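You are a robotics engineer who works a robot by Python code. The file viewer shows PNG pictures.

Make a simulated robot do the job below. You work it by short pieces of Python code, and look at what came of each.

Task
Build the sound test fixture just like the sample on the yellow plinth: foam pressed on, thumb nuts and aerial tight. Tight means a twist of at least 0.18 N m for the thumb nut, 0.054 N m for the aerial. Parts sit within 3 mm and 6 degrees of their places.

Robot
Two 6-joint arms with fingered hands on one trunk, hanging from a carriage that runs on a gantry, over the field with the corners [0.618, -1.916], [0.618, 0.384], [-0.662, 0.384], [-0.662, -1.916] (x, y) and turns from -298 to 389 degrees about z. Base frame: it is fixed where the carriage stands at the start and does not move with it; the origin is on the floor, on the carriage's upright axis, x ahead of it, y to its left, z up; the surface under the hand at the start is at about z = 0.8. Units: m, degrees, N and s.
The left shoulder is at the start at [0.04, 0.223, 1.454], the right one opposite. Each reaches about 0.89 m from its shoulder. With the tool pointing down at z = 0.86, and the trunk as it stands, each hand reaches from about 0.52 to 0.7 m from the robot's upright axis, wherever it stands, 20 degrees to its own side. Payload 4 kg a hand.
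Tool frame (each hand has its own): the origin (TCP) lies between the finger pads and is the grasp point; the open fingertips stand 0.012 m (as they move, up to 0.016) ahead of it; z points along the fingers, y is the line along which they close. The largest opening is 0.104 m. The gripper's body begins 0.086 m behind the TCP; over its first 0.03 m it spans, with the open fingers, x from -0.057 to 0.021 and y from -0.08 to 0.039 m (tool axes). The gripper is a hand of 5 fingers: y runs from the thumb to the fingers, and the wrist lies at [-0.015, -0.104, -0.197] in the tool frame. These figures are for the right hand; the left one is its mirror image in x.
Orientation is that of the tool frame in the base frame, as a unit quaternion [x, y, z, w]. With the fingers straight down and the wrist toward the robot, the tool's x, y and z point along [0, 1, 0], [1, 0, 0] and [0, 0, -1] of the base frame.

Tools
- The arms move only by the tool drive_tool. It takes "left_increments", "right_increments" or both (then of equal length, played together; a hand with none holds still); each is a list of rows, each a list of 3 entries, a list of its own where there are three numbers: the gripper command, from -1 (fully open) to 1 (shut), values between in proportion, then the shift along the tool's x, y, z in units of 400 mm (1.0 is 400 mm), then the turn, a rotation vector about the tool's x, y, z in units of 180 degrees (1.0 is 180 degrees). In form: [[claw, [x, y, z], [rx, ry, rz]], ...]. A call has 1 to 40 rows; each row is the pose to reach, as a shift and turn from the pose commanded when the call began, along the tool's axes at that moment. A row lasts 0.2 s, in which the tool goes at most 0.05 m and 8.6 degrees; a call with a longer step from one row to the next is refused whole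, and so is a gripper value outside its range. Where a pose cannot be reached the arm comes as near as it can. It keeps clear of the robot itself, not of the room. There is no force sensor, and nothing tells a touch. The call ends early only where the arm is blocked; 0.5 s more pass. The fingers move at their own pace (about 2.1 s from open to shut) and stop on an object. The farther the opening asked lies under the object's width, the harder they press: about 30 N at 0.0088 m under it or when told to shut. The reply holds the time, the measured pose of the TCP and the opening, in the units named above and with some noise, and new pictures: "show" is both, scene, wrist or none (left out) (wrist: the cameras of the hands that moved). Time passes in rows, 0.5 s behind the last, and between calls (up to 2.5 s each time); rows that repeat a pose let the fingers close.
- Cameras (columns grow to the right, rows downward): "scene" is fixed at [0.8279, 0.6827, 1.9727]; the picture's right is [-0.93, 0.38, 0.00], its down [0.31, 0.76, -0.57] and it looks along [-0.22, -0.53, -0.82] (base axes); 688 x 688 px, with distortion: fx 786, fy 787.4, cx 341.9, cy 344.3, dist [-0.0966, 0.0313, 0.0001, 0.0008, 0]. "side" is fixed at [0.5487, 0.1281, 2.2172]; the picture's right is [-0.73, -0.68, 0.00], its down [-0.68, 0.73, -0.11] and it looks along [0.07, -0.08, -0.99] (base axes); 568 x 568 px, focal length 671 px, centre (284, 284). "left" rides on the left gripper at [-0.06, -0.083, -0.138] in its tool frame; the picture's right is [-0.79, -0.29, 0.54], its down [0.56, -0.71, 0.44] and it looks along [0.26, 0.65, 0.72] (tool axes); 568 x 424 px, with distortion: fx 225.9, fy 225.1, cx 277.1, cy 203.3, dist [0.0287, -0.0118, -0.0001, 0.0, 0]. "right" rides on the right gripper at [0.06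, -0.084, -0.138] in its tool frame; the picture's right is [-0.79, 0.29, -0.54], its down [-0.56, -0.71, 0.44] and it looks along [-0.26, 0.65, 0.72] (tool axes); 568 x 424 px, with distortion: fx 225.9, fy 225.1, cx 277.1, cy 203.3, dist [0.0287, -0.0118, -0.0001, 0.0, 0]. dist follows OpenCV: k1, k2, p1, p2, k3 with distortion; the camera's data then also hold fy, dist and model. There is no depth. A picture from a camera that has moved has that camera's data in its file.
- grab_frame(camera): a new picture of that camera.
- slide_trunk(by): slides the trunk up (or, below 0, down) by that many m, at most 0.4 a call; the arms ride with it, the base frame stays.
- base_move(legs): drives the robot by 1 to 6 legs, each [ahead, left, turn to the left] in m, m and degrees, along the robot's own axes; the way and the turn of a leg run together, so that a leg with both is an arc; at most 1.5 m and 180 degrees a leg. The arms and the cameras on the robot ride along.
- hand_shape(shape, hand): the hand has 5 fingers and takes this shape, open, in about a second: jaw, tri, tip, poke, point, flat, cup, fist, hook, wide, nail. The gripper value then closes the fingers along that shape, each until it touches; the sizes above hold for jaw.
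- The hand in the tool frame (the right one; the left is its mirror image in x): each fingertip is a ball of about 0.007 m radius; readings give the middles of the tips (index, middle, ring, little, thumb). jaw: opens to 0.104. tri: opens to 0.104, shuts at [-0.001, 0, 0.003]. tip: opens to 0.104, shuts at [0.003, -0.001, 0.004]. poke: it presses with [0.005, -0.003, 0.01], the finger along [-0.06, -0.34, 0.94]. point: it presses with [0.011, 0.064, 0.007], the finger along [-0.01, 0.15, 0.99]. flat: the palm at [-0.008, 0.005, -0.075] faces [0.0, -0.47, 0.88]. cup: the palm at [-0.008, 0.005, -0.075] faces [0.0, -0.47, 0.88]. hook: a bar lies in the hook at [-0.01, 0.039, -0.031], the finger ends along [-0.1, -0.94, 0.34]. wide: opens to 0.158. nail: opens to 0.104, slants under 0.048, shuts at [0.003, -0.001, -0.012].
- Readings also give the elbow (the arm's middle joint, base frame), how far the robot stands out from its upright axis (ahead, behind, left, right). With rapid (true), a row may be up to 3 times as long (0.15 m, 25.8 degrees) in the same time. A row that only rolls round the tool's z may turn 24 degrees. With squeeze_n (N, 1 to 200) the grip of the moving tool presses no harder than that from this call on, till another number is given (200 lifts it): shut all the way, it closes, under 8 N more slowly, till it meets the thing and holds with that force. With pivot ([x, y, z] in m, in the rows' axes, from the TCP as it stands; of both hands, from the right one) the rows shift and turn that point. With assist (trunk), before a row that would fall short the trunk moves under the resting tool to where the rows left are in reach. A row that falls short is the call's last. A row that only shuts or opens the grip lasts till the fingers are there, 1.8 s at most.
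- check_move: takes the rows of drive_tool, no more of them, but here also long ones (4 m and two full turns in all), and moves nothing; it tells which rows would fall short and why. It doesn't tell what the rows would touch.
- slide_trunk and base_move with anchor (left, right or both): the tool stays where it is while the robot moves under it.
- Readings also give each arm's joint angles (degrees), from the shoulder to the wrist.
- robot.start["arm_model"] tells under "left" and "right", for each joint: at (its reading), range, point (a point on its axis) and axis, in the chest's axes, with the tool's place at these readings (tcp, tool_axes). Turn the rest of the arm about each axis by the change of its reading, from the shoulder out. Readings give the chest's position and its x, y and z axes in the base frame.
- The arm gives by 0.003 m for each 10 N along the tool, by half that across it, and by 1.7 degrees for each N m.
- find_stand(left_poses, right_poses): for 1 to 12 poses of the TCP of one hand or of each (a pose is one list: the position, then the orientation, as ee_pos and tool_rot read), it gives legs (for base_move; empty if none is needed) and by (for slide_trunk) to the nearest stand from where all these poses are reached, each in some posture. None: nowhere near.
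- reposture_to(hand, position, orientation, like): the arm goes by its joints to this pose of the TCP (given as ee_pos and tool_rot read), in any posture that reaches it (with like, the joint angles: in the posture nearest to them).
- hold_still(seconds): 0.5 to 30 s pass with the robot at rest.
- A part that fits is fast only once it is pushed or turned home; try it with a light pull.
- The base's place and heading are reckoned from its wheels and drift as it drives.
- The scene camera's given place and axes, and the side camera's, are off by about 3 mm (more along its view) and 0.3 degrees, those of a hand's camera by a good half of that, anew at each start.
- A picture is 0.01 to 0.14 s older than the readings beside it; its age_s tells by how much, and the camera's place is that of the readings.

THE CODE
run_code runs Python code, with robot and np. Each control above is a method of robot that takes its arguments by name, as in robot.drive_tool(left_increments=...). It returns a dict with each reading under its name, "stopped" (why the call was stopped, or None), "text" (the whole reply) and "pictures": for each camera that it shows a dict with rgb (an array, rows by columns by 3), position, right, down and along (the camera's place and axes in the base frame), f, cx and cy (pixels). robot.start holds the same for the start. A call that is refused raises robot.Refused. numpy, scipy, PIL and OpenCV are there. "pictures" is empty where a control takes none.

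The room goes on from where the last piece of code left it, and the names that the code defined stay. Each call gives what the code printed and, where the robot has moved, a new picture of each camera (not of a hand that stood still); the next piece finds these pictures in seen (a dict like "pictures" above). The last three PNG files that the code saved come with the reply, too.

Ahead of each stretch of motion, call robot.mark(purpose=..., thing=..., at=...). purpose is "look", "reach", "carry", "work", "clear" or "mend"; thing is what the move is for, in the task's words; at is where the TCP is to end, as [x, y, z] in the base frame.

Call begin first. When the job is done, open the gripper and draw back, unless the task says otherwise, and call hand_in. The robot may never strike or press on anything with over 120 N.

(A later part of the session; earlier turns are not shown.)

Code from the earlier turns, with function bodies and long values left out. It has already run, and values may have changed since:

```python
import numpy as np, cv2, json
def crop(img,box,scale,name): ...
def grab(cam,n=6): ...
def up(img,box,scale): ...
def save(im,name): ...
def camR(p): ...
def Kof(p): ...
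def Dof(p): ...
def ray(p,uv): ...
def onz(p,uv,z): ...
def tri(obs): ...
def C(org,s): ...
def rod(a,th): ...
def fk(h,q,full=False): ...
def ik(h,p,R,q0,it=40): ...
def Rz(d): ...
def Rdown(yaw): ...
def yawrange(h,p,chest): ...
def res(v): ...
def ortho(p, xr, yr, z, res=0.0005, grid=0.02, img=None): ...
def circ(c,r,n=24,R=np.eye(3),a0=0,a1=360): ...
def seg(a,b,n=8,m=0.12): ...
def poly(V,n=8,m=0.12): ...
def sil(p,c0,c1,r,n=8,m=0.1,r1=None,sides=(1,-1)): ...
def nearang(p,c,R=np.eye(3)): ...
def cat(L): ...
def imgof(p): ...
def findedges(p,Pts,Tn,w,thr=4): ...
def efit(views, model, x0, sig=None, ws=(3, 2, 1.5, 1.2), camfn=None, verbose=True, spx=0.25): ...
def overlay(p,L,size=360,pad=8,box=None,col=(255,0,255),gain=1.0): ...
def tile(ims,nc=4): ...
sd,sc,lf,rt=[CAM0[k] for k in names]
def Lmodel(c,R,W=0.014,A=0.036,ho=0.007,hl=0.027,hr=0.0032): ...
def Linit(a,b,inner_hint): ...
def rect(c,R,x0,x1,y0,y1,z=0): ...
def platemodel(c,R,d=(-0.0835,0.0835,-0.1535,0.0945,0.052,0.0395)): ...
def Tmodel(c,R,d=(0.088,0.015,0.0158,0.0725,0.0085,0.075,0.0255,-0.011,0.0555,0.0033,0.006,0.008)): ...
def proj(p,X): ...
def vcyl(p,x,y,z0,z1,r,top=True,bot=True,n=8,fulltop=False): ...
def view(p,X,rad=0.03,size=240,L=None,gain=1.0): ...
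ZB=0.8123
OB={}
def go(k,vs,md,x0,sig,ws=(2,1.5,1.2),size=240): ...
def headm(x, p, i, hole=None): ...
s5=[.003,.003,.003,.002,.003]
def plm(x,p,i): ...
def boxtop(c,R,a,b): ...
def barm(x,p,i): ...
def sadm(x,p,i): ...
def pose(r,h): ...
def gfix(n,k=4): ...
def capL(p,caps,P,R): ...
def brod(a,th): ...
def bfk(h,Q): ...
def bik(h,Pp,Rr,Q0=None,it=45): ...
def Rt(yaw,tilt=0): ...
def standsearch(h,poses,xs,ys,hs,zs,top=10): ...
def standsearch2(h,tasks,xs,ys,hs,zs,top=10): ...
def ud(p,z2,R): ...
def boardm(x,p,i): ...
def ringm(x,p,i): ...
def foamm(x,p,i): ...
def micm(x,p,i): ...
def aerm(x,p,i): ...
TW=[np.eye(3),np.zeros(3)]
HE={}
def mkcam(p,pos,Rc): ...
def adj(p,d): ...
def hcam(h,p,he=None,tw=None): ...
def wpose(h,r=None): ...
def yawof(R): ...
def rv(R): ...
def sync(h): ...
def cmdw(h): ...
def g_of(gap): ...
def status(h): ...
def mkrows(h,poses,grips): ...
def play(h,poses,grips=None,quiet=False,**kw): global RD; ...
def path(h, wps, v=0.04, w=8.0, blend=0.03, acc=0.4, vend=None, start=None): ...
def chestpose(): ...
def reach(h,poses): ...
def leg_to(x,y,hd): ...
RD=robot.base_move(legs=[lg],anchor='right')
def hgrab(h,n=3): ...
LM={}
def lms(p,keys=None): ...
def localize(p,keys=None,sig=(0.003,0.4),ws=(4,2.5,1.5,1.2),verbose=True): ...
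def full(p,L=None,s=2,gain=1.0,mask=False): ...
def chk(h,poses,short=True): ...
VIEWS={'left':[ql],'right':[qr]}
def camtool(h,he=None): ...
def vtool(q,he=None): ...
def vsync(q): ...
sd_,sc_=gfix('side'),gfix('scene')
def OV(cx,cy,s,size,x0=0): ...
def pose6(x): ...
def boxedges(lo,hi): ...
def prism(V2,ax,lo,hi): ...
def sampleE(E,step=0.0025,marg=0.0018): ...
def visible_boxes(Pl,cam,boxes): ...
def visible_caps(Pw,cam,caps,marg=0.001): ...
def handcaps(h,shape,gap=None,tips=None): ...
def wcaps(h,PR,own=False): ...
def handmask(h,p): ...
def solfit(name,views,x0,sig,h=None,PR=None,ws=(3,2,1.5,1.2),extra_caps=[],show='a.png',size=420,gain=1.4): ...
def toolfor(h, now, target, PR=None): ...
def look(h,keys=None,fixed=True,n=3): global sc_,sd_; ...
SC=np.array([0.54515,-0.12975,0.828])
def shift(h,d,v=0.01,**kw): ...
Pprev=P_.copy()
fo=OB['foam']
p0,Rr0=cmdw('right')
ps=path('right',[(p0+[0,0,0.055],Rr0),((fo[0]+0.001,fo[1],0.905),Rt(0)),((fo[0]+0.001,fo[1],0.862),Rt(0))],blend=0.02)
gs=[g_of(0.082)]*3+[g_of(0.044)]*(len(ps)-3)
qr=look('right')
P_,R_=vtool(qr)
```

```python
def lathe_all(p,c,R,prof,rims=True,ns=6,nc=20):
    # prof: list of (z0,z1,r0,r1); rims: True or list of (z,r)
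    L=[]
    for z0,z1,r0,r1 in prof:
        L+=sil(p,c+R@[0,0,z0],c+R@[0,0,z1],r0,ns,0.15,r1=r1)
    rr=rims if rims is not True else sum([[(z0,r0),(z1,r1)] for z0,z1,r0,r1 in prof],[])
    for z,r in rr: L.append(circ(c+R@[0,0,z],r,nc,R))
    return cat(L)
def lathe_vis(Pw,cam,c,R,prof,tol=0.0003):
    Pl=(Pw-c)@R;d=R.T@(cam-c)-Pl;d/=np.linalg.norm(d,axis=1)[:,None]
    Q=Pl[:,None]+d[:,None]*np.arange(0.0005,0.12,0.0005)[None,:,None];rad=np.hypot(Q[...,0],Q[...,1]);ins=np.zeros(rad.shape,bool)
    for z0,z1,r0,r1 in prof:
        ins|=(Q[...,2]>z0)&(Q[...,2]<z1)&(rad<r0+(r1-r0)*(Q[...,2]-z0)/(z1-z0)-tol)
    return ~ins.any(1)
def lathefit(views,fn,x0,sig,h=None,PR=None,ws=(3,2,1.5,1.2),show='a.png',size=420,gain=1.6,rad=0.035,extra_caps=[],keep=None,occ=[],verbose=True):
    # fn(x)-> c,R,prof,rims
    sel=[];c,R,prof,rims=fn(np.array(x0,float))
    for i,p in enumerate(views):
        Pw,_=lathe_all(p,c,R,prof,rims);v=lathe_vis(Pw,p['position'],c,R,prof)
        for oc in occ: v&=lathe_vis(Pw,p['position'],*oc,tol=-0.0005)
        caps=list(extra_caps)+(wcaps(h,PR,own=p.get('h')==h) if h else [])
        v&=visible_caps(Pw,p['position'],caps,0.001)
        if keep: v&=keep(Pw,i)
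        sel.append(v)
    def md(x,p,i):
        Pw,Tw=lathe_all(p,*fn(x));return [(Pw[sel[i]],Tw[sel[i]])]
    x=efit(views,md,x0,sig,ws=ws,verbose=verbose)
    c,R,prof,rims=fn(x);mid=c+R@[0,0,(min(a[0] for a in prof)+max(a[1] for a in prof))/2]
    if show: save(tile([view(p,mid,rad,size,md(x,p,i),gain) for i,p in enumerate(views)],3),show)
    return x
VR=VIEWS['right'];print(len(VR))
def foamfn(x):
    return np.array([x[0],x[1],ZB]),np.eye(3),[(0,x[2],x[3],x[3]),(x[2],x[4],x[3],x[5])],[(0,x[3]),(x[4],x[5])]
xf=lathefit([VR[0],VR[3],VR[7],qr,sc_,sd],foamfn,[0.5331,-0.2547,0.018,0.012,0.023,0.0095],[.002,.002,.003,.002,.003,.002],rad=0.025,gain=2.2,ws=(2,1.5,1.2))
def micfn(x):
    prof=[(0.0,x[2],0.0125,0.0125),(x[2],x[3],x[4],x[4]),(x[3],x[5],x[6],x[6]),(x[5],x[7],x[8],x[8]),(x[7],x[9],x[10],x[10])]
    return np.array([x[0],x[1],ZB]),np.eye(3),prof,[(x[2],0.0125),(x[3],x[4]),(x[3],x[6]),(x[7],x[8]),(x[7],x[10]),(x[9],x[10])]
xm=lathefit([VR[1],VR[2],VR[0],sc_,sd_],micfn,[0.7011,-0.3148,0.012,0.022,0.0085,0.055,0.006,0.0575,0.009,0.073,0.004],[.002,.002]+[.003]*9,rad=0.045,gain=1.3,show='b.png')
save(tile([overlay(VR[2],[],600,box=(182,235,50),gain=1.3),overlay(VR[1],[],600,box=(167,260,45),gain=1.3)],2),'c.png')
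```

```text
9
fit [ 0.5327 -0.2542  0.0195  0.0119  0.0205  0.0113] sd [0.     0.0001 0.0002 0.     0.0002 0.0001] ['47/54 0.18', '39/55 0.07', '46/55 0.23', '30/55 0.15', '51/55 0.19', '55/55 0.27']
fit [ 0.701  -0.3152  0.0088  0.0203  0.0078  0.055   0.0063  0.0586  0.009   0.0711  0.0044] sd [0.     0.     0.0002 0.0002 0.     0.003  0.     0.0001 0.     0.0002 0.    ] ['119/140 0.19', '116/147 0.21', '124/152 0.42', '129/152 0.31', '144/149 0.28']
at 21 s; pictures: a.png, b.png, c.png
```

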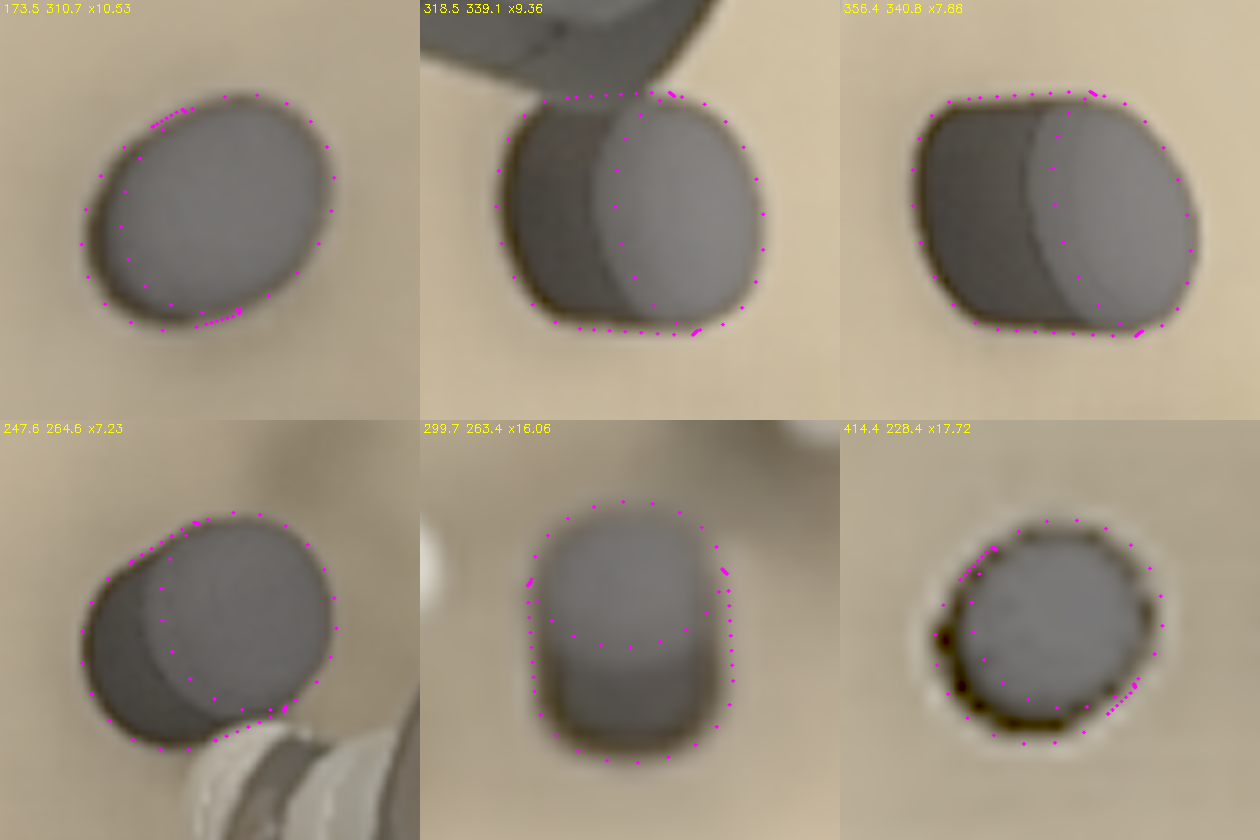

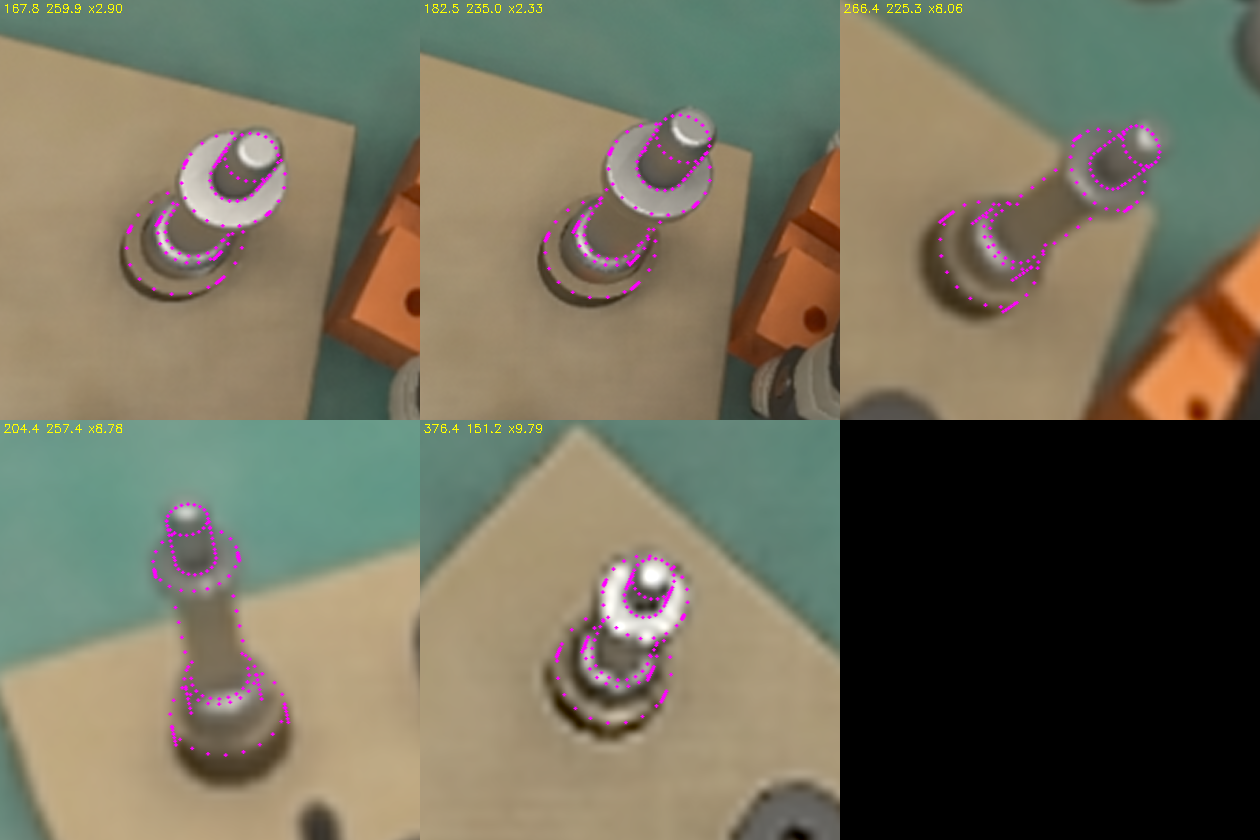

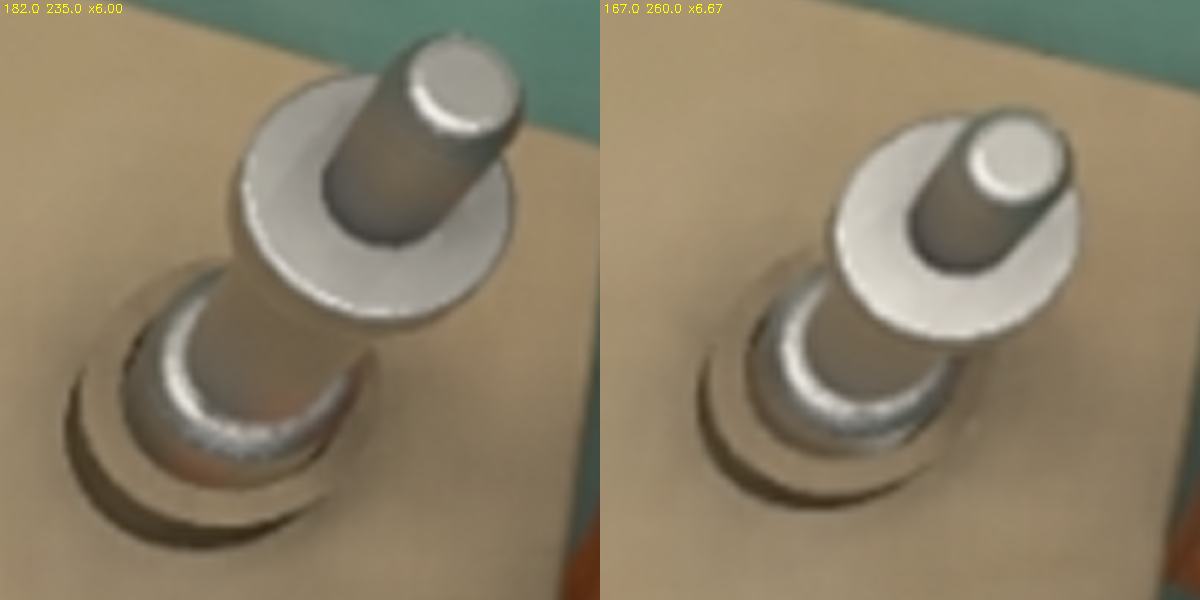

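```python
vsync(qr)
LM['sad']=lambda p:sadm(np.r_[0.5452,-0.1299,0.8543,0,OB['sad'][4:]],p,0)[:8]
play('right',path('right',[((0.5327+0.001,-0.2542,0.8275),Rt(0))],v=0.02),quiet=True)
play('right',[cmdw('right')],1.0,squeeze_n=20)
print(RD['right_fingertips'])
qr=look('right',['plate','T','bar','nutC','sad','board']);P_,R_=vtool(qr);print(P_)
save(tile([overlay(qr,[],600,box=(275,250,60),gain=2.0),view(sc_,P_,0.04,600,gain=2.0)],2),'a.png')
```

```text
vision tool [ 0.534  -0.2544  0.8588] yaw 0.37 z [ 0.0007 -0.0065 -1.    ] | vis-cmd mm [-0.1   0.25 -3.16] deg [-0.37 -0.04  0.37]
right t=24.1 pos [ 0.5343 -0.2554  0.8301] yaw -0.32 z-axis [-0.0085  0.0029 -1.    ] | meas-cmd mm [ 0.6 -1.2  2.6] deg [ 0.16  0.49 -0.32] gap 0.0154 stopped None
[[0.0073, 0.0116, 0.0042], [-0.0104, 0.0134, 0.0037], [-0.0262, -0.0078, -0.0572], [-0.0421, -0.0093, -0.0638], [-0.0004, -0.0172, 0.0024]]
loc dpos mm [-0.48  0.3  -1.78] deg [-0.289 -0.693 -0.096] n 198 med 0.25
[ 0.5348 -0.2541  0.8293]
at 24 s; pictures: scene, right, side, a.png
```

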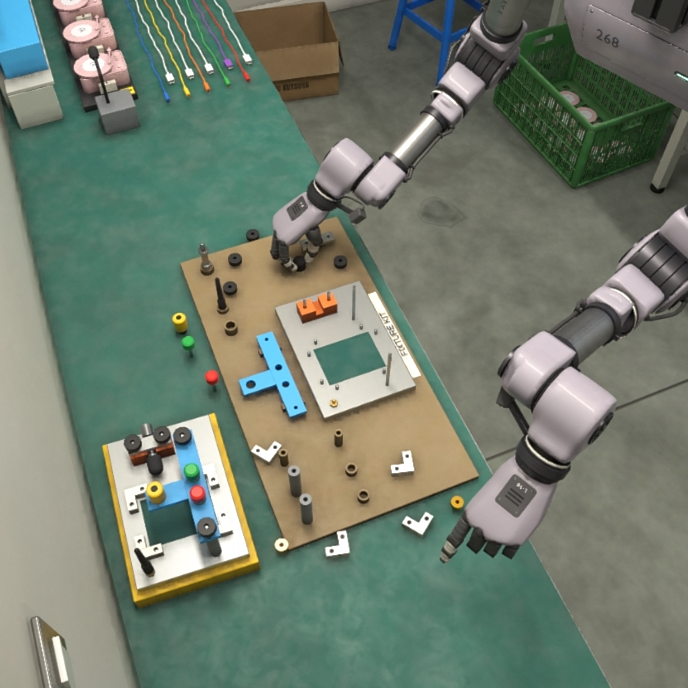

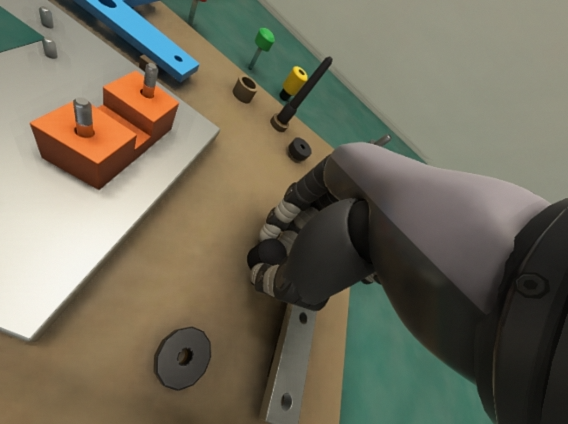

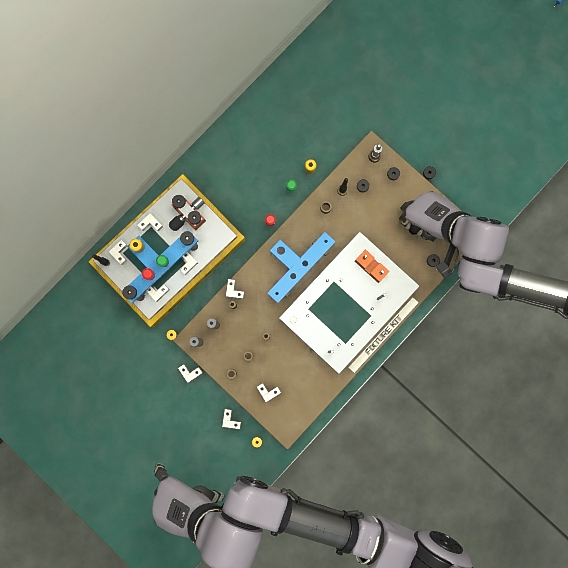

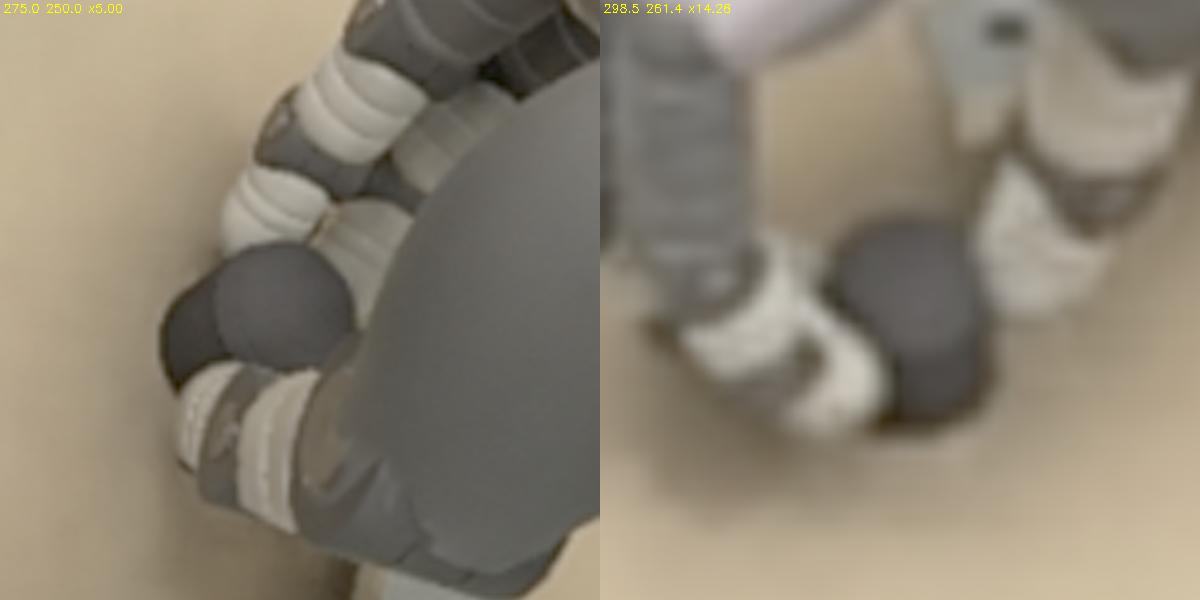

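```python
def rawcam(q): return hcam(q['h'],dict(q['raw'],rgb=q['rgb'],f32=q['f32']))
def resid(q):
    p=rawcam(q);return np.r_[(q['position']-p['position'])*1000,rv(camR(q).T@camR(p))]
D=np.array([resid(q) for q in VR[:9]]);print(D.mean(0),D.std(0))
TW[1]=TW[1]+D.mean(0)[:3]/1000
HE['right'][3:]+=camR(VR[5])@np.radians(D.mean(0)[3:])
D=np.array([resid(q) for q in VR[:9]]);print(D.mean(0),D.std(0))
def reloc(q,keys=None,sig=(0.0007,0.08),**kw):
    p=rawcam(q)
    for k in('mask','raw','tool','h','sm'):
        if k in q:p[k]=q[k]
    return localize(p,keys,sig=sig,ws=(2.5,1.5,1.2),**kw)
for i in range(len(VR)): VR[i]=reloc(VR[i],['plate','T','board','L1','post1','nutA','nutB'])
ims=[]
go('bar',[sd_,sc,VR[0],VR[3],VR[8]],barm,OB['bar'],[.003]*3+[3]+[.002]*4)
def nutm(x,p,i): return [circ(x[:3],x[3],24),circ(x[:3],0.0031,10)]
go('nutC',[sd,sc,VR[0],VR[8],VR[9]],lambda x,p,i:headm(x,p,i,0.0031),OB['nutC'],s5)
go('nutB',[sd_,sc,VR[0],VR[1],VR[2]],lambda x,p,i:headm(x,p,i,0.0031),OB['nutB'],s5)
go('nutD',[sd_,sc,VR[3],VR[6]],lambda x,p,i:headm(x,p,i,0.0031),OB['nutD'],s5)
save(tile(ims,5),'a.png')
```

```text
[ 0.5847  0.1779 -0.2735  0.049  -0.0581 -0.0376] [0.3979 0.6927 0.5221 0.0539 0.09   0.054 ]
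[-0.     -0.      0.      0.0051  0.0028  0.0003] [0.3979 0.6927 0.5221 0.0526 0.0871 0.0541]
loc dpos mm [ 0.08 -0.92 -1.01] deg [-0.045 -0.046  0.041] n 373 med 0.08
loc dpos mm [-0.14  0.82 -0.38] deg [ 0.033  0.007 -0.047] n 70 med 0.26
loc dpos mm [0.84 0.26 0.16] deg [ 0.001 -0.036 -0.023] n 62 med 0.25
loc dpos mm [ 0.4  -0.33  0.84] deg [-0.01   0.039 -0.001] n 340 med 0.10
loc dpos mm [-0.4   0.5   0.85] deg [-0.008  0.064 -0.066] n 331 med 0.12
loc dpos mm [-0.46  0.29 -0.35] deg [-0.066  0.126  0.05 ] n 330 med 0.11
loc dpos mm [-0.   -0.9  -0.59] deg [ 0.04   0.055 -0.035] n 328 med 0.10
loc dpos mm [-0.45 -0.08  0.37] deg [ 0.069 -0.02  -0.043] n 287 med 0.12
loc dpos mm [0.18 0.63 0.39] deg [-0.024 -0.016  0.004] n 204 med 0.11
loc dpos mm [-0.14 -0.88  0.1 ] deg [-0.017 -0.093 -0.017] n 148 med 0.12
bar fit [ 0.4807 -0.2953  0.8281  0.1113  0.0337  0.0108  0.023   0.0037] sd [0.     0.0001 0.0002 0.1115 0.     0.0001 0.0001 0.    ] ['22/52 0.54', '52/52 0.25', '52/52 0.06', '27/52 0.21', '43/52 0.13']
nutC fit [ 0.4586 -0.2306  0.8252  0.0135  0.0086] sd [0.     0.0001 0.0002 0.     0.0004] ['41/43 0.19', '43/43 0.18', '40/43 0.29', '35/43 0.19', '33/43 0.28']
nutB fit [ 0.6452 -0.3123  0.8261  0.0132  0.0096] sd [0.     0.     0.0002 0.     0.0003] ['43/43 0.10', '43/43 0.11', '43/43 0.10', '38/43 0.27', '36/43 0.27']
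nutD fit [ 0.591  -0.3705  0.8143  0.0132  0.0083] sd [0.0001 0.0002 0.0002 0.0001 0.0003] ['42/43 0.22', '42/43 0.21', '39/43 0.10', '39/43 0.11']
at 24 s; pictures: a.png
```

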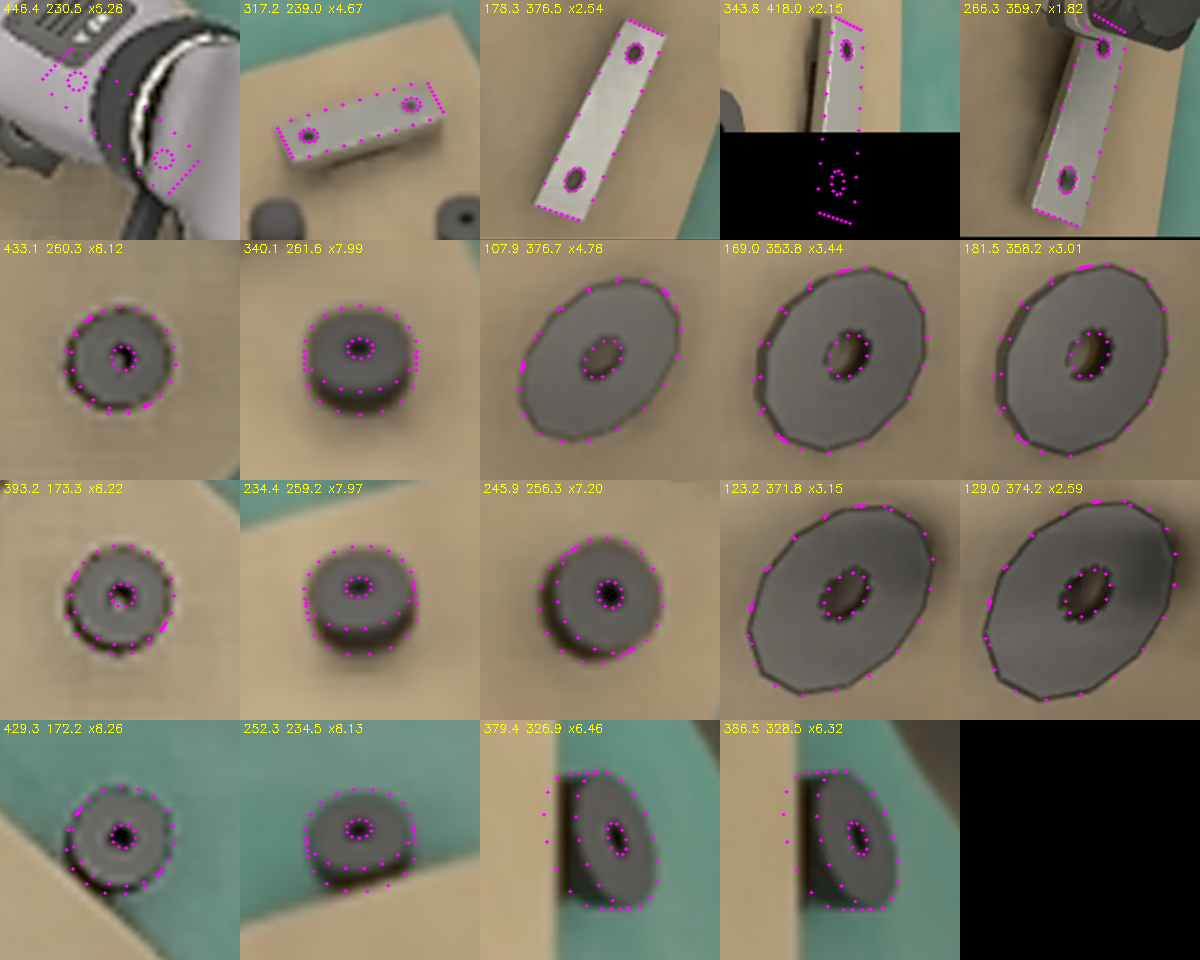

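```python
def ellsil(p,c,R,a,b,n=20):
    M=R@np.diag([a,a,b]);e=np.linalg.solve(M,p['position']-c);d=np.linalg.norm(e);w=e/d
    u=np.cross(w,[0.3,0.5,0.1]);u/=np.linalg.norm(u);v=np.cross(w,u);t=np.linspace(0,2*np.pi,n,endpoint=False)[:,None]
    Pq=w/d+np.sqrt(1-1/d**2)*(u*np.cos(t)+v*np.sin(t));Tq=(-u*np.sin(t)+v*np.cos(t))@M.T
    return c+Pq@M.T,Tq/np.linalg.norm(Tq,axis=1)[:,None],Pq[:,2]>0.05
def foamfit(views,x0,sig,h=None,PR=None,dims=(0.0117,0.0175,0.0075),show='a.png',freedims=False,occ=[],ws=(2.5,1.5,1.2)):
    def allp(x,p):
        c,R=pose6(x);r,hc,hd=x[6:9] if freedims else dims
        A=lathe_all(p,c,R,[(0,hc,r,r)],[(0,r),(hc,r)],6,28);E=ellsil(p,c+R@[0,0,hc],R,r,hd,28)
        return np.vstack([A[0],E[0]]),np.vstack([A[1],E[1]]),np.r_[np.ones(len(A[0]),bool),E[2]],c,R,(r,hc,hd)
    sel=[]
    for p in views:
        Pw,_,v,c,R,(r,hc,hd)=allp(np.array(x0),p)
        v=v&lathe_vis(Pw,p['position'],c,R,[(0,hc,r,r),(hc,hc+hd*.6,r,r*.78),(hc+hd*.6,hc+hd*.9,r*.78,r*.4)])
        for oc in occ: v&=lathe_vis(Pw,p['position'],*oc,tol=-0.0005)
        if h: v&=visible_caps(Pw,p['position'],wcaps(h,PR,own=p.get('h')==h),0.001)
        sel.append(v)
    def md(x,p,i): a=allp(x,p);return [(a[0][sel[i]],a[1][sel[i]])]
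    x=efit(views,md,x0,sig,ws=ws);c,R=pose6(x)
    if show: save(tile([view(p,c+R@[0,0,0.012],0.028,420,md(x,p,i),2.2) for i,p in enumerate(views)],3),show)
    return x
xf=foamfit([VR[0],VR[3],VR[7],VR[8],sc,sd],[0.5327,-0.2542,ZB,0,0,0,0.0117,0.0175,0.0075],[.002,.002,1e-5,1e-3,1e-3,1e-3,.002,.003,.003],freedims=True,show='b.png')
FD=tuple(xf[6:9])
qr=VR[9];P_,R_=vtool(qr)
x=foamfit([qr,sc_],[P_[0]-0.003,P_[1],ZB,0,0,0],[.003,.003,1e-4,1e-3,1,1],'right',(P_,R_),FD)
def inhand(PR,cR): return PR[1].T@(cR[0]-PR[0]),PR[1].T@cR[1]
def outhand(PR,ih): return PR[0]+PR[1]@ih[0],PR[1]@ih[1]
def tool_to(ih,c,R): Rt_=R@ih[1].T;return np.array(c)-Rt_@ih[0],Rt_
IH=inhand((P_,R_),pose6(x));print(IH[0],IH[1][:,2])
```

```text
fit [ 0.5326 -0.2542  0.8123 -0.     -0.     -0.      0.0118  0.0174  0.0092] sd [0.     0.     0.     0.001  0.001  0.001  0.     0.0002 0.0003] ['67/67 0.13', '53/64 0.13', '60/61 0.20', '49/65 0.13', '62/63 0.21', '68/68 0.22']
fit [ 0.5331 -0.2555  0.8122 -0.     -0.4299  0.9344] sd [0.0002 0.0001 0.0001 0.001  0.7672 0.7926] ['16/33 0.20', '36/36 0.16']
[-0.0013 -0.001   0.0176] [ 0.0107  0.0095 -0.9999]
at 24 s; pictures: b.png, a.png
```

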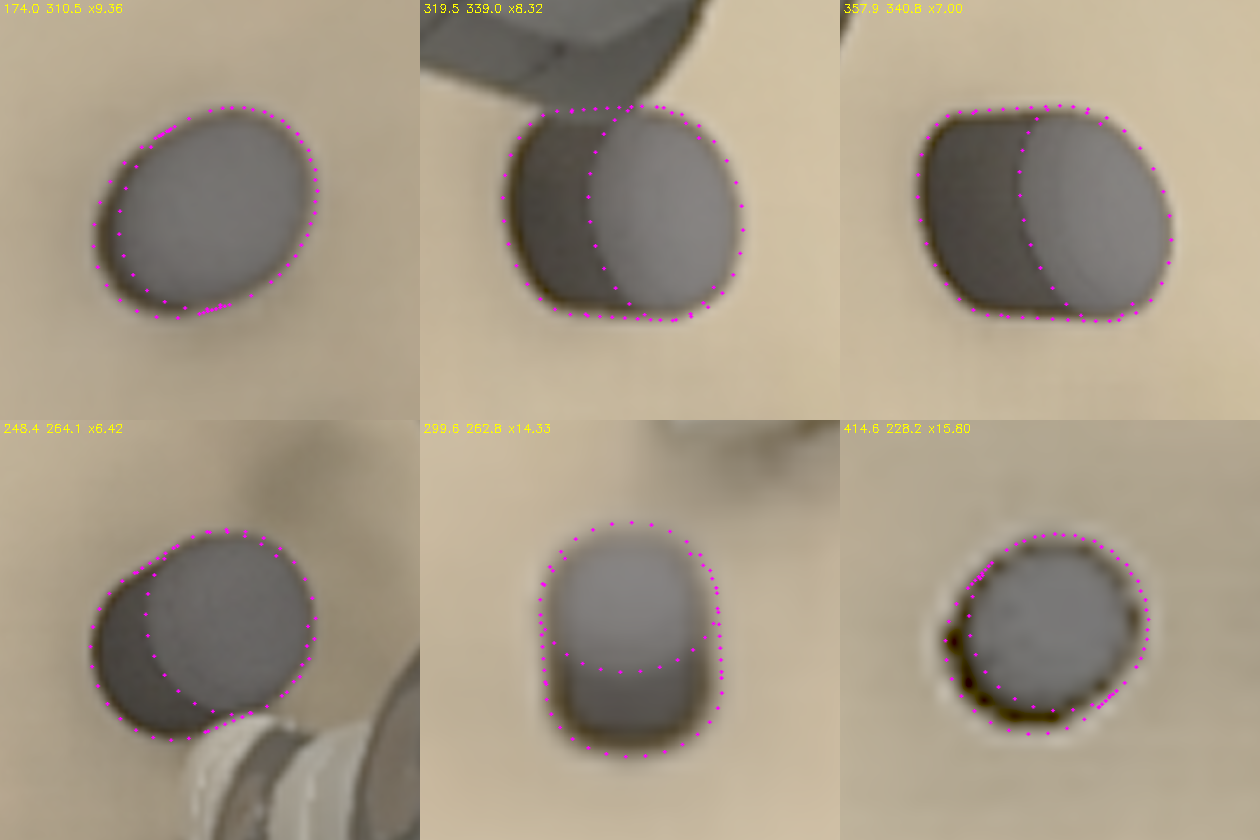

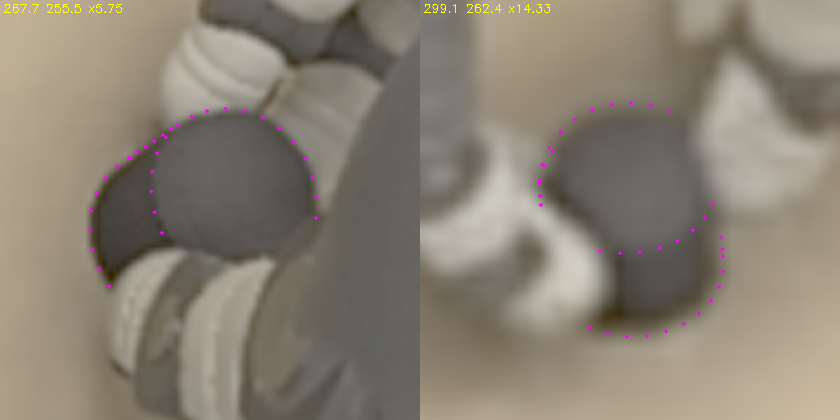

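```python
def track(h,poses,q0=None):
    c,Rc=chestpose();q=np.array(RD[h+'_joint angles'] if q0 is None else q0,float);out=[];ms=[]
    for p,R in poses:
        Q,m=bik(h,(Rc.T@(np.array(p)-c))[None],(Rc.T@R)[None],q);q=Q[0];out.append(q);ms.append(m[0])
    return np.array(out),np.array(ms)
MP=np.array([0.701,-0.3152,0.882])
for y in(-90,-75,-60,-45,-30,-15,0):
  for al in(45,60):
    ps=path('right',[(MP,Rt(y,0)),(MP,Rt(y,al)),(MP+[0,0,0.04],Rt(y,al))],blend=0.0)
    Q,m=track('right',ps);print(y,al,m.min().round(1),np.abs(np.diff(Q,axis=0)).max().round(1),Q[-1].round(0))
FP=np.array([0.545,-0.098,0.848])
for be in(20,30,45):
  for ga in(-25,0,25):
    R=rod([0,1,0],np.radians(ga))@Rt(0,-be)
    ps=path('right',[(FP+[0,0,0.05],R),(FP,R)],blend=0.0);Q,m=track('right',ps)
    print(be,ga,m.min().round(1),Q[-1].round(0),chk('right',[(FP+[0,0,0.05],R),(FP,R)]).split('\n')[0][:150])
```

```text
-90 45 9.4 12.0 [  1.  16.   0.  70. -43. -59. 151.]
-90 60 -63.5 14.4 [ -1.  16.   0.  62. -63. -51. 172.]
-75 45 14.6 14.8 [ -5.  21.   0.  74. -39. -46. 144.]
-75 60 -84.7 19.5 [ -7.  22.   0.  65. -66. -35. 172.]
-60 45 18.5 19.5 [ -9.  26.   0.  75. -32. -31. 136.]
-60 60 -196.9 33.5 [-11.  31.   0.  62. -82. -19. 172.]
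-45 45 5.3 23.3 [-11.  31.   0.  74. -18. -17. 119.]
-45 60 -54.7 44.0 [-10.  29.   0.  72.  25.  -1.  82.]
-30 45 7.1 17.7 [-11.  37.   0.  77.  32. -13.  67.]
-30 60 3.9 66.3 [ -8.  45.   0.  66. 142. -13. -26.]
-15 45 17.4 29.0 [ -6.  45.   0.  72.  90. -22.   9.]
-15 60 -2.0 28.5 [  3.  45.   0.  49. 135. -37. -31.]
0 45 4.7 19.1 [  6.  46.   0.  54. 108. -44. -22.]
0 60 -59.8 19.1 [ 13.  44.   0.  36. 126. -59. -34.]
20 -25 13.6 [-13.  -7.   0.  70. -97. -39.  91.] every row is in reach
20 0 10.7 [ -6. -10.   0.  79. -51. -52.  38.] right hand would fall short: row 1 (row 1: the arm would meet the robot's body; short by 0.006 m and 1.0 degrees; another posture of the arm reaches t
20 25 15.6 [  8.  -7.   0.  74. -27. -77.  19.] every row is in reach
30 -25 11.2 [  -9.   -9.    0.   64. -101.  -49.   88.] right hand would fall short: row 1 (row 1: the arm would meet the robot's body; short by 0.004 m and 1.0 degrees; another posture of the arm reaches t
30 0 8.7 [ -3. -12.   0.  72. -63. -55.  42.] right hand would fall short: row 1, 2 (row 1: the arm would meet the robot's body; short by 0.021 m and 4.0 degrees; another posture of the arm reache
30 25 12.5 [  9.  -9.   0.  67. -39. -76.  19.] every row is in reach
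45 -25 9.7 [  -0.  -11.    0.   48. -107.  -65.   87.] right hand would fall short: row 1 (row 1: the arm would meet the robot's body; short by 0.021 m and 6.0 degrees; another posture of the arm reaches t
45 0 7.4 [  2. -13.   0.  58. -79. -63.  48.] right hand would fall short: row 1, 2 (row 1: the arm would meet the robot's body; short by 0.033 m and 9.0 degrees; another posture of the arm reache
45 25 9.4 [ 12. -12.   0.  55. -54. -75.  21.] right hand would fall short: row 1, 2 (row 1: the arm would meet the robot's body; short by 0.018 m and 5.0 degrees; the last pose is in reach with th
at 24 s; pictures: scene, side
```

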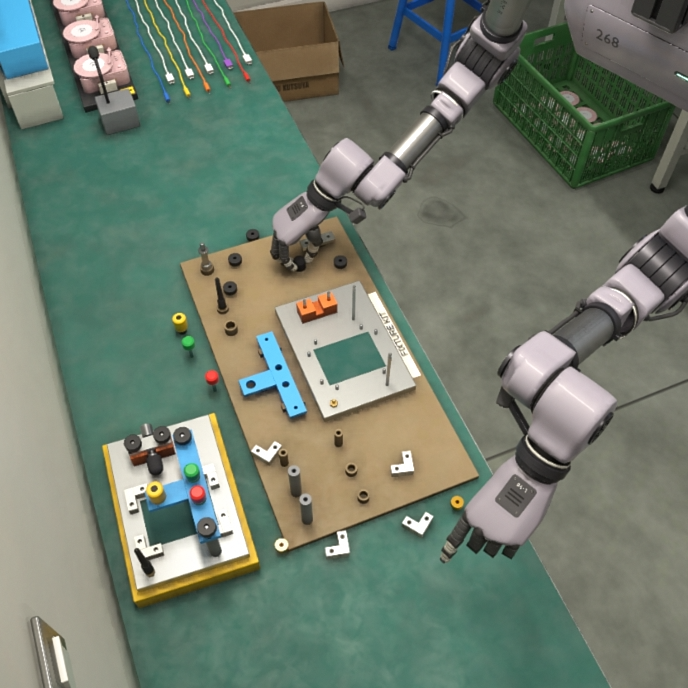

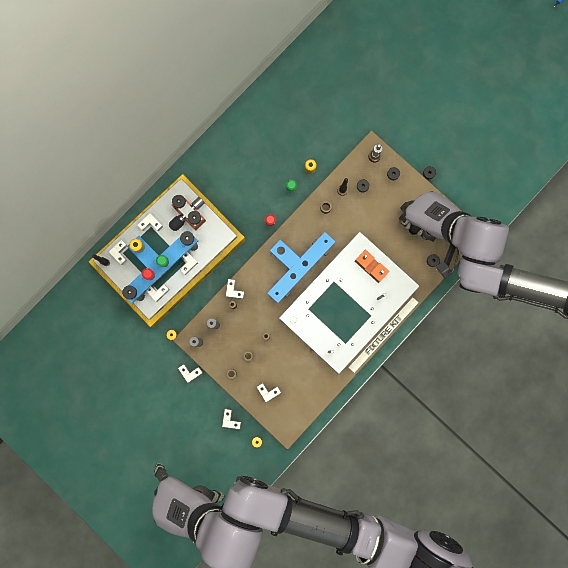

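```python
def nomask(q): return dict(q,mask=None)
def look(h,keys=None,fixed=True,n=3,sig=(0.0008,0.09)):
    global sd_,sc_
    p=hgrab(h,n);q=localize(p,keys,sig=sig,ws=(3,2,1.2));VIEWS[h].append(q)
    if fixed: sd_,sc_=gfix('side',n),gfix('scene',n)
    return q
x=foamfit([nomask(qr),sc_],x,[.003,.003,1e-4,1e-3,1,1],'right',(P_,R_),FD,show=None)
IH=inhand((P_,R_),pose6(x));print(IH[0],IH[1][:,2]);qfoam0=qr
vsync(qr)
MIC=np.array([0.7010,-0.3152,ZB])
tg=tool_to(IH,MIC+[0,0,0.073+0.006],Rz(-20))
robot.mark(purpose='carry',thing='foam',at=list(tg[0]+[0,0,-0.0205]))
p0,Rr0=cmdw('right')
ps=path('right',[(p0+[0,0,0.06],Rr0),(tg[0]+[-0.04,0.01,0.025],tg[1]),(tg[0]+[0,0,0.025],tg[1]),tg],blend=0.025)
print(len(ps),reach('right',ps))
play('right',ps)
print(RD['right_fingertips'])
qr=look('right');P_,R_=vtool(qr);print(P_,R_[:,2])
c,R=outhand((P_,R_),IH)
x=foamfit([nomask(qr),sc_,sd_],np.r_[c,-20,0,0],[.002,.002,.002,1e-3,2,2],'right',(P_,R_),FD)
print(c,inhand((P_,R_),pose6(x))[0])
save(full(qr,lms(qr)+[lathe_all(qr,*micfn(xm))],mask=True),'b.png')
```

```text
fit [ 0.5331 -0.2555  0.8122 -0.     -0.4793  1.6919] sd [0.0002 0.0001 0.0001 0.001  0.6038 0.7233] ['26/26 0.22', '29/29 0.11']
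[-0.0013 -0.0011  0.0176] [ 0.0116  0.0227 -0.9997]
vision tool [ 0.5343 -0.2543  0.8298] yaw -0.05 z [-0.0068  0.0032 -1.    ] | vis-cmd mm [ 0.02 -0.25  2.58] deg [ 0.18  0.39 -0.05]
8 (np.float64(26.1), np.float64(8.1), array([  2.,  27.,   0.,  77.,  -0., -52.,  50.]))
right t=26.2 pos [ 0.7024 -0.3149  0.9096] yaw -19.96 z-axis [ 0.0287  0.0079 -0.9996] | meas-cmd mm [ 0.38 -0.51  0.72] deg [ 0.27 -0.19  0.1 ] gap 0.0123 stopped None
[[0.0064, 0.0121, 0.0042], [-0.01, 0.0131, 0.0027], [-0.0275, -0.0052, -0.0655], [-0.0432, -0.0081, -0.0702], [0.0011, -0.0169, 0.0029]]
loc dpos mm [-0.62  0.21 -0.07] deg [-0.009  0.005  0.036] n 101 med 0.19
[ 0.701  -0.315   0.9085] [ 0.0257  0.0074 -0.9996]
fit [  0.6995  -0.3165   0.8915 -20.      -2.2733   1.7969] sd [0.0002 0.0002 0.0003 0.001  0.6773 0.9668] ['24/27 0.12', '34/34 0.16', '20/21 0.12']
[ 0.7    -0.3157  0.8909] [-0.0022 -0.0012  0.0169]
at 26 s; pictures: scene, right, side, a.png, b.png
```

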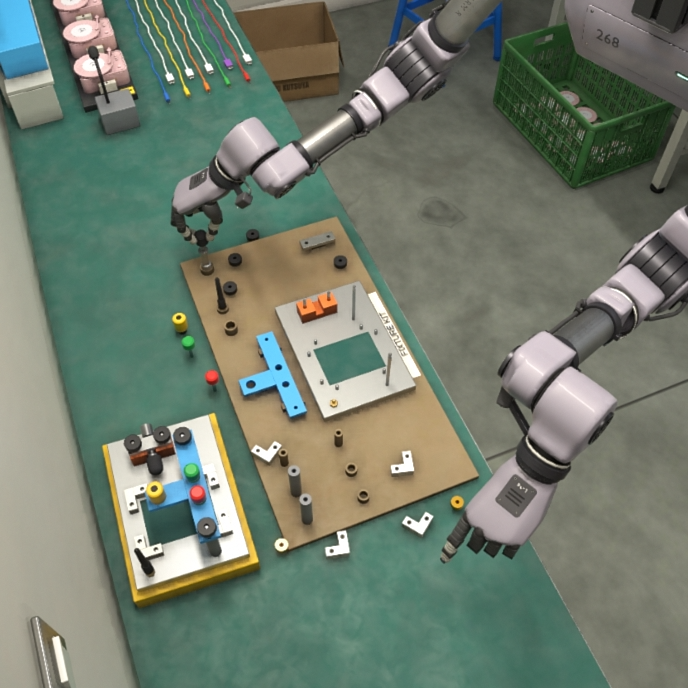

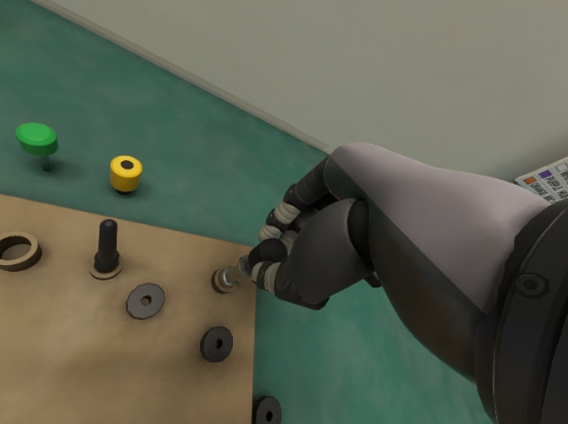

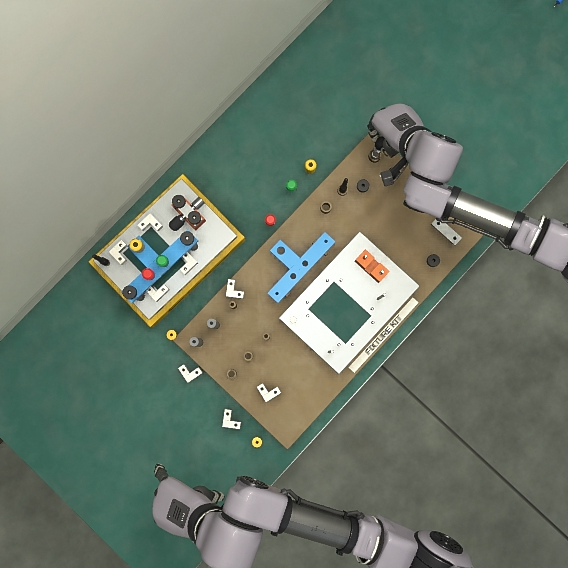

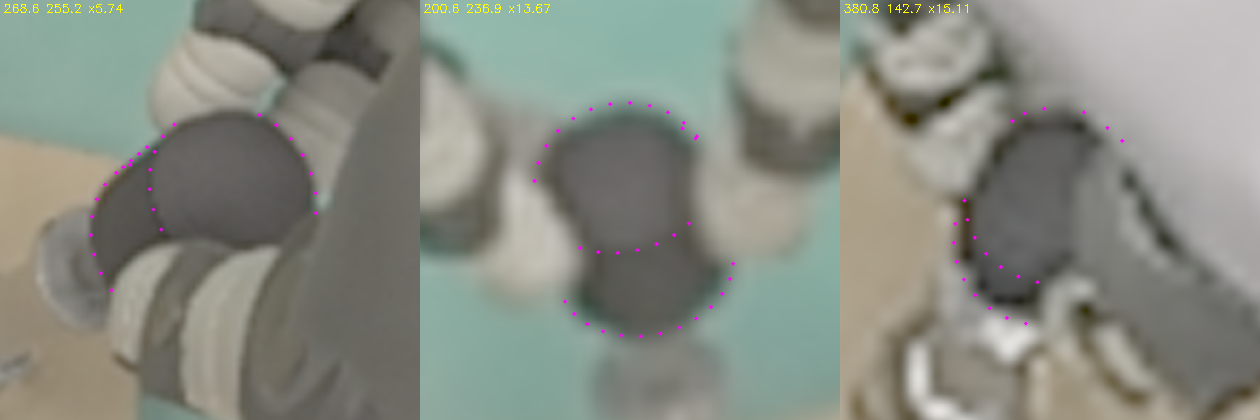

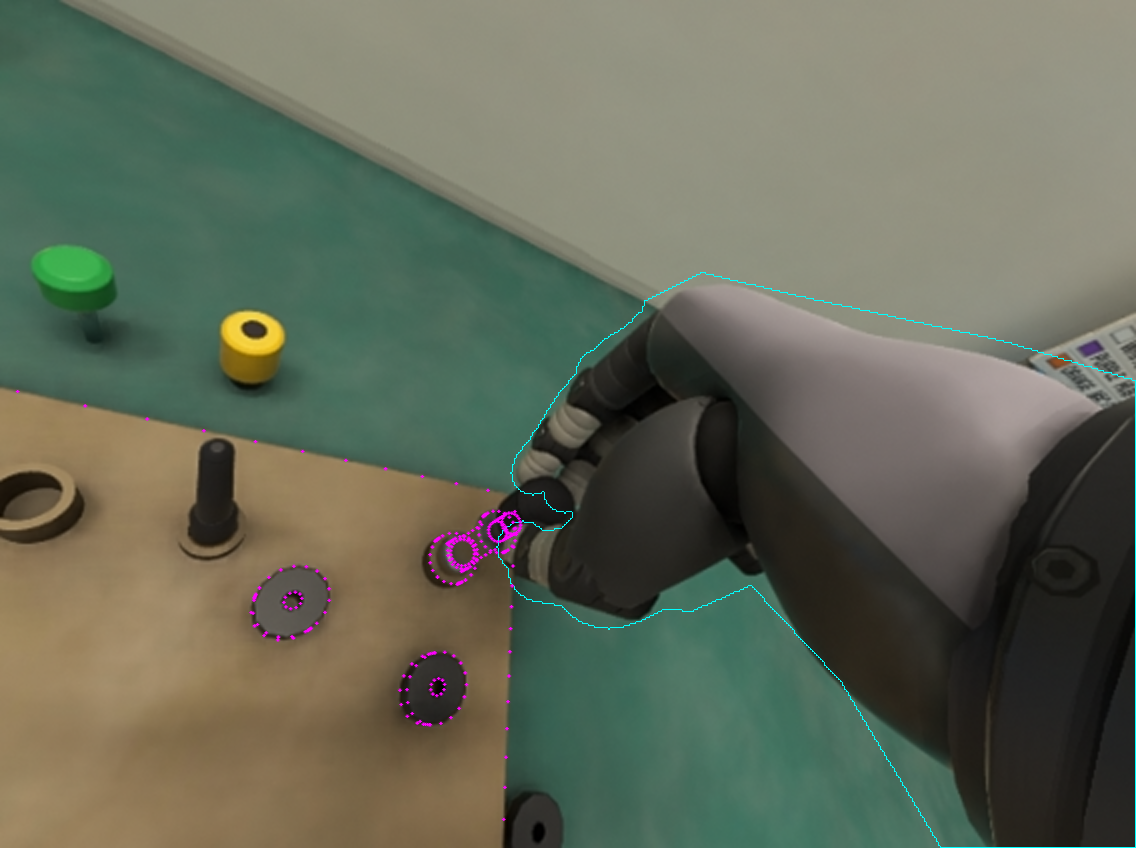

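```python
vsync(qr)
xx=np.array(x);xx[:2]=[0.6997,-0.3162];xx[4:]*=0.5
IH=inhand((P_,R_),pose6(xx))
tg=tool_to(IH,MIC+[0,0,0.0745],Rz(-20))
play('right',path('right',[tg],v=0.005))
qr=look('right');P_,R_=vtool(qr);print(P_,R_[:,2])
c,R=outhand((P_,R_),IH)
x=foamfit([nomask(qr),sc_,sd_],np.r_[c,-20,0,0],[.002,.002,.002,1e-3,2,2],'right',(P_,R_),FD)
print(c,inhand((P_,R_),pose6(x))[0])
```

```text
vision tool [ 0.701  -0.315   0.9085] yaw -19.81 z [ 0.0257  0.0074 -0.9996] | vis-cmd mm [-1.02 -0.6  -0.39] deg [ 0.24 -0.02  0.25]
right t=27.1 pos [ 0.7026 -0.3156  0.9038] yaw -20.24 z-axis [ 0.0469  0.0132 -0.9988] | meas-cmd mm [ 0.66 -1.39 -0.01] deg [-0.41  0.03 -0.41] gap 0.0121 stopped None
loc dpos mm [-0.18  0.82  0.88] deg [-0.011 -0.021  0.035] n 102 med 0.26
[ 0.7027 -0.3151  0.9035] [ 0.0455  0.0137 -0.9989]
fit [  0.7013  -0.3163   0.8865 -20.      -1.6355   1.9472] sd [0.0002 0.0002 0.0003 0.001  0.7042 1.0195] ['24/26 0.20', '33/34 0.15', '20/26 0.21']
[ 0.7017 -0.3162  0.8864] [-0.0021 -0.0016  0.0168]
at 27 s; pictures: scene, right, side, a.png
```

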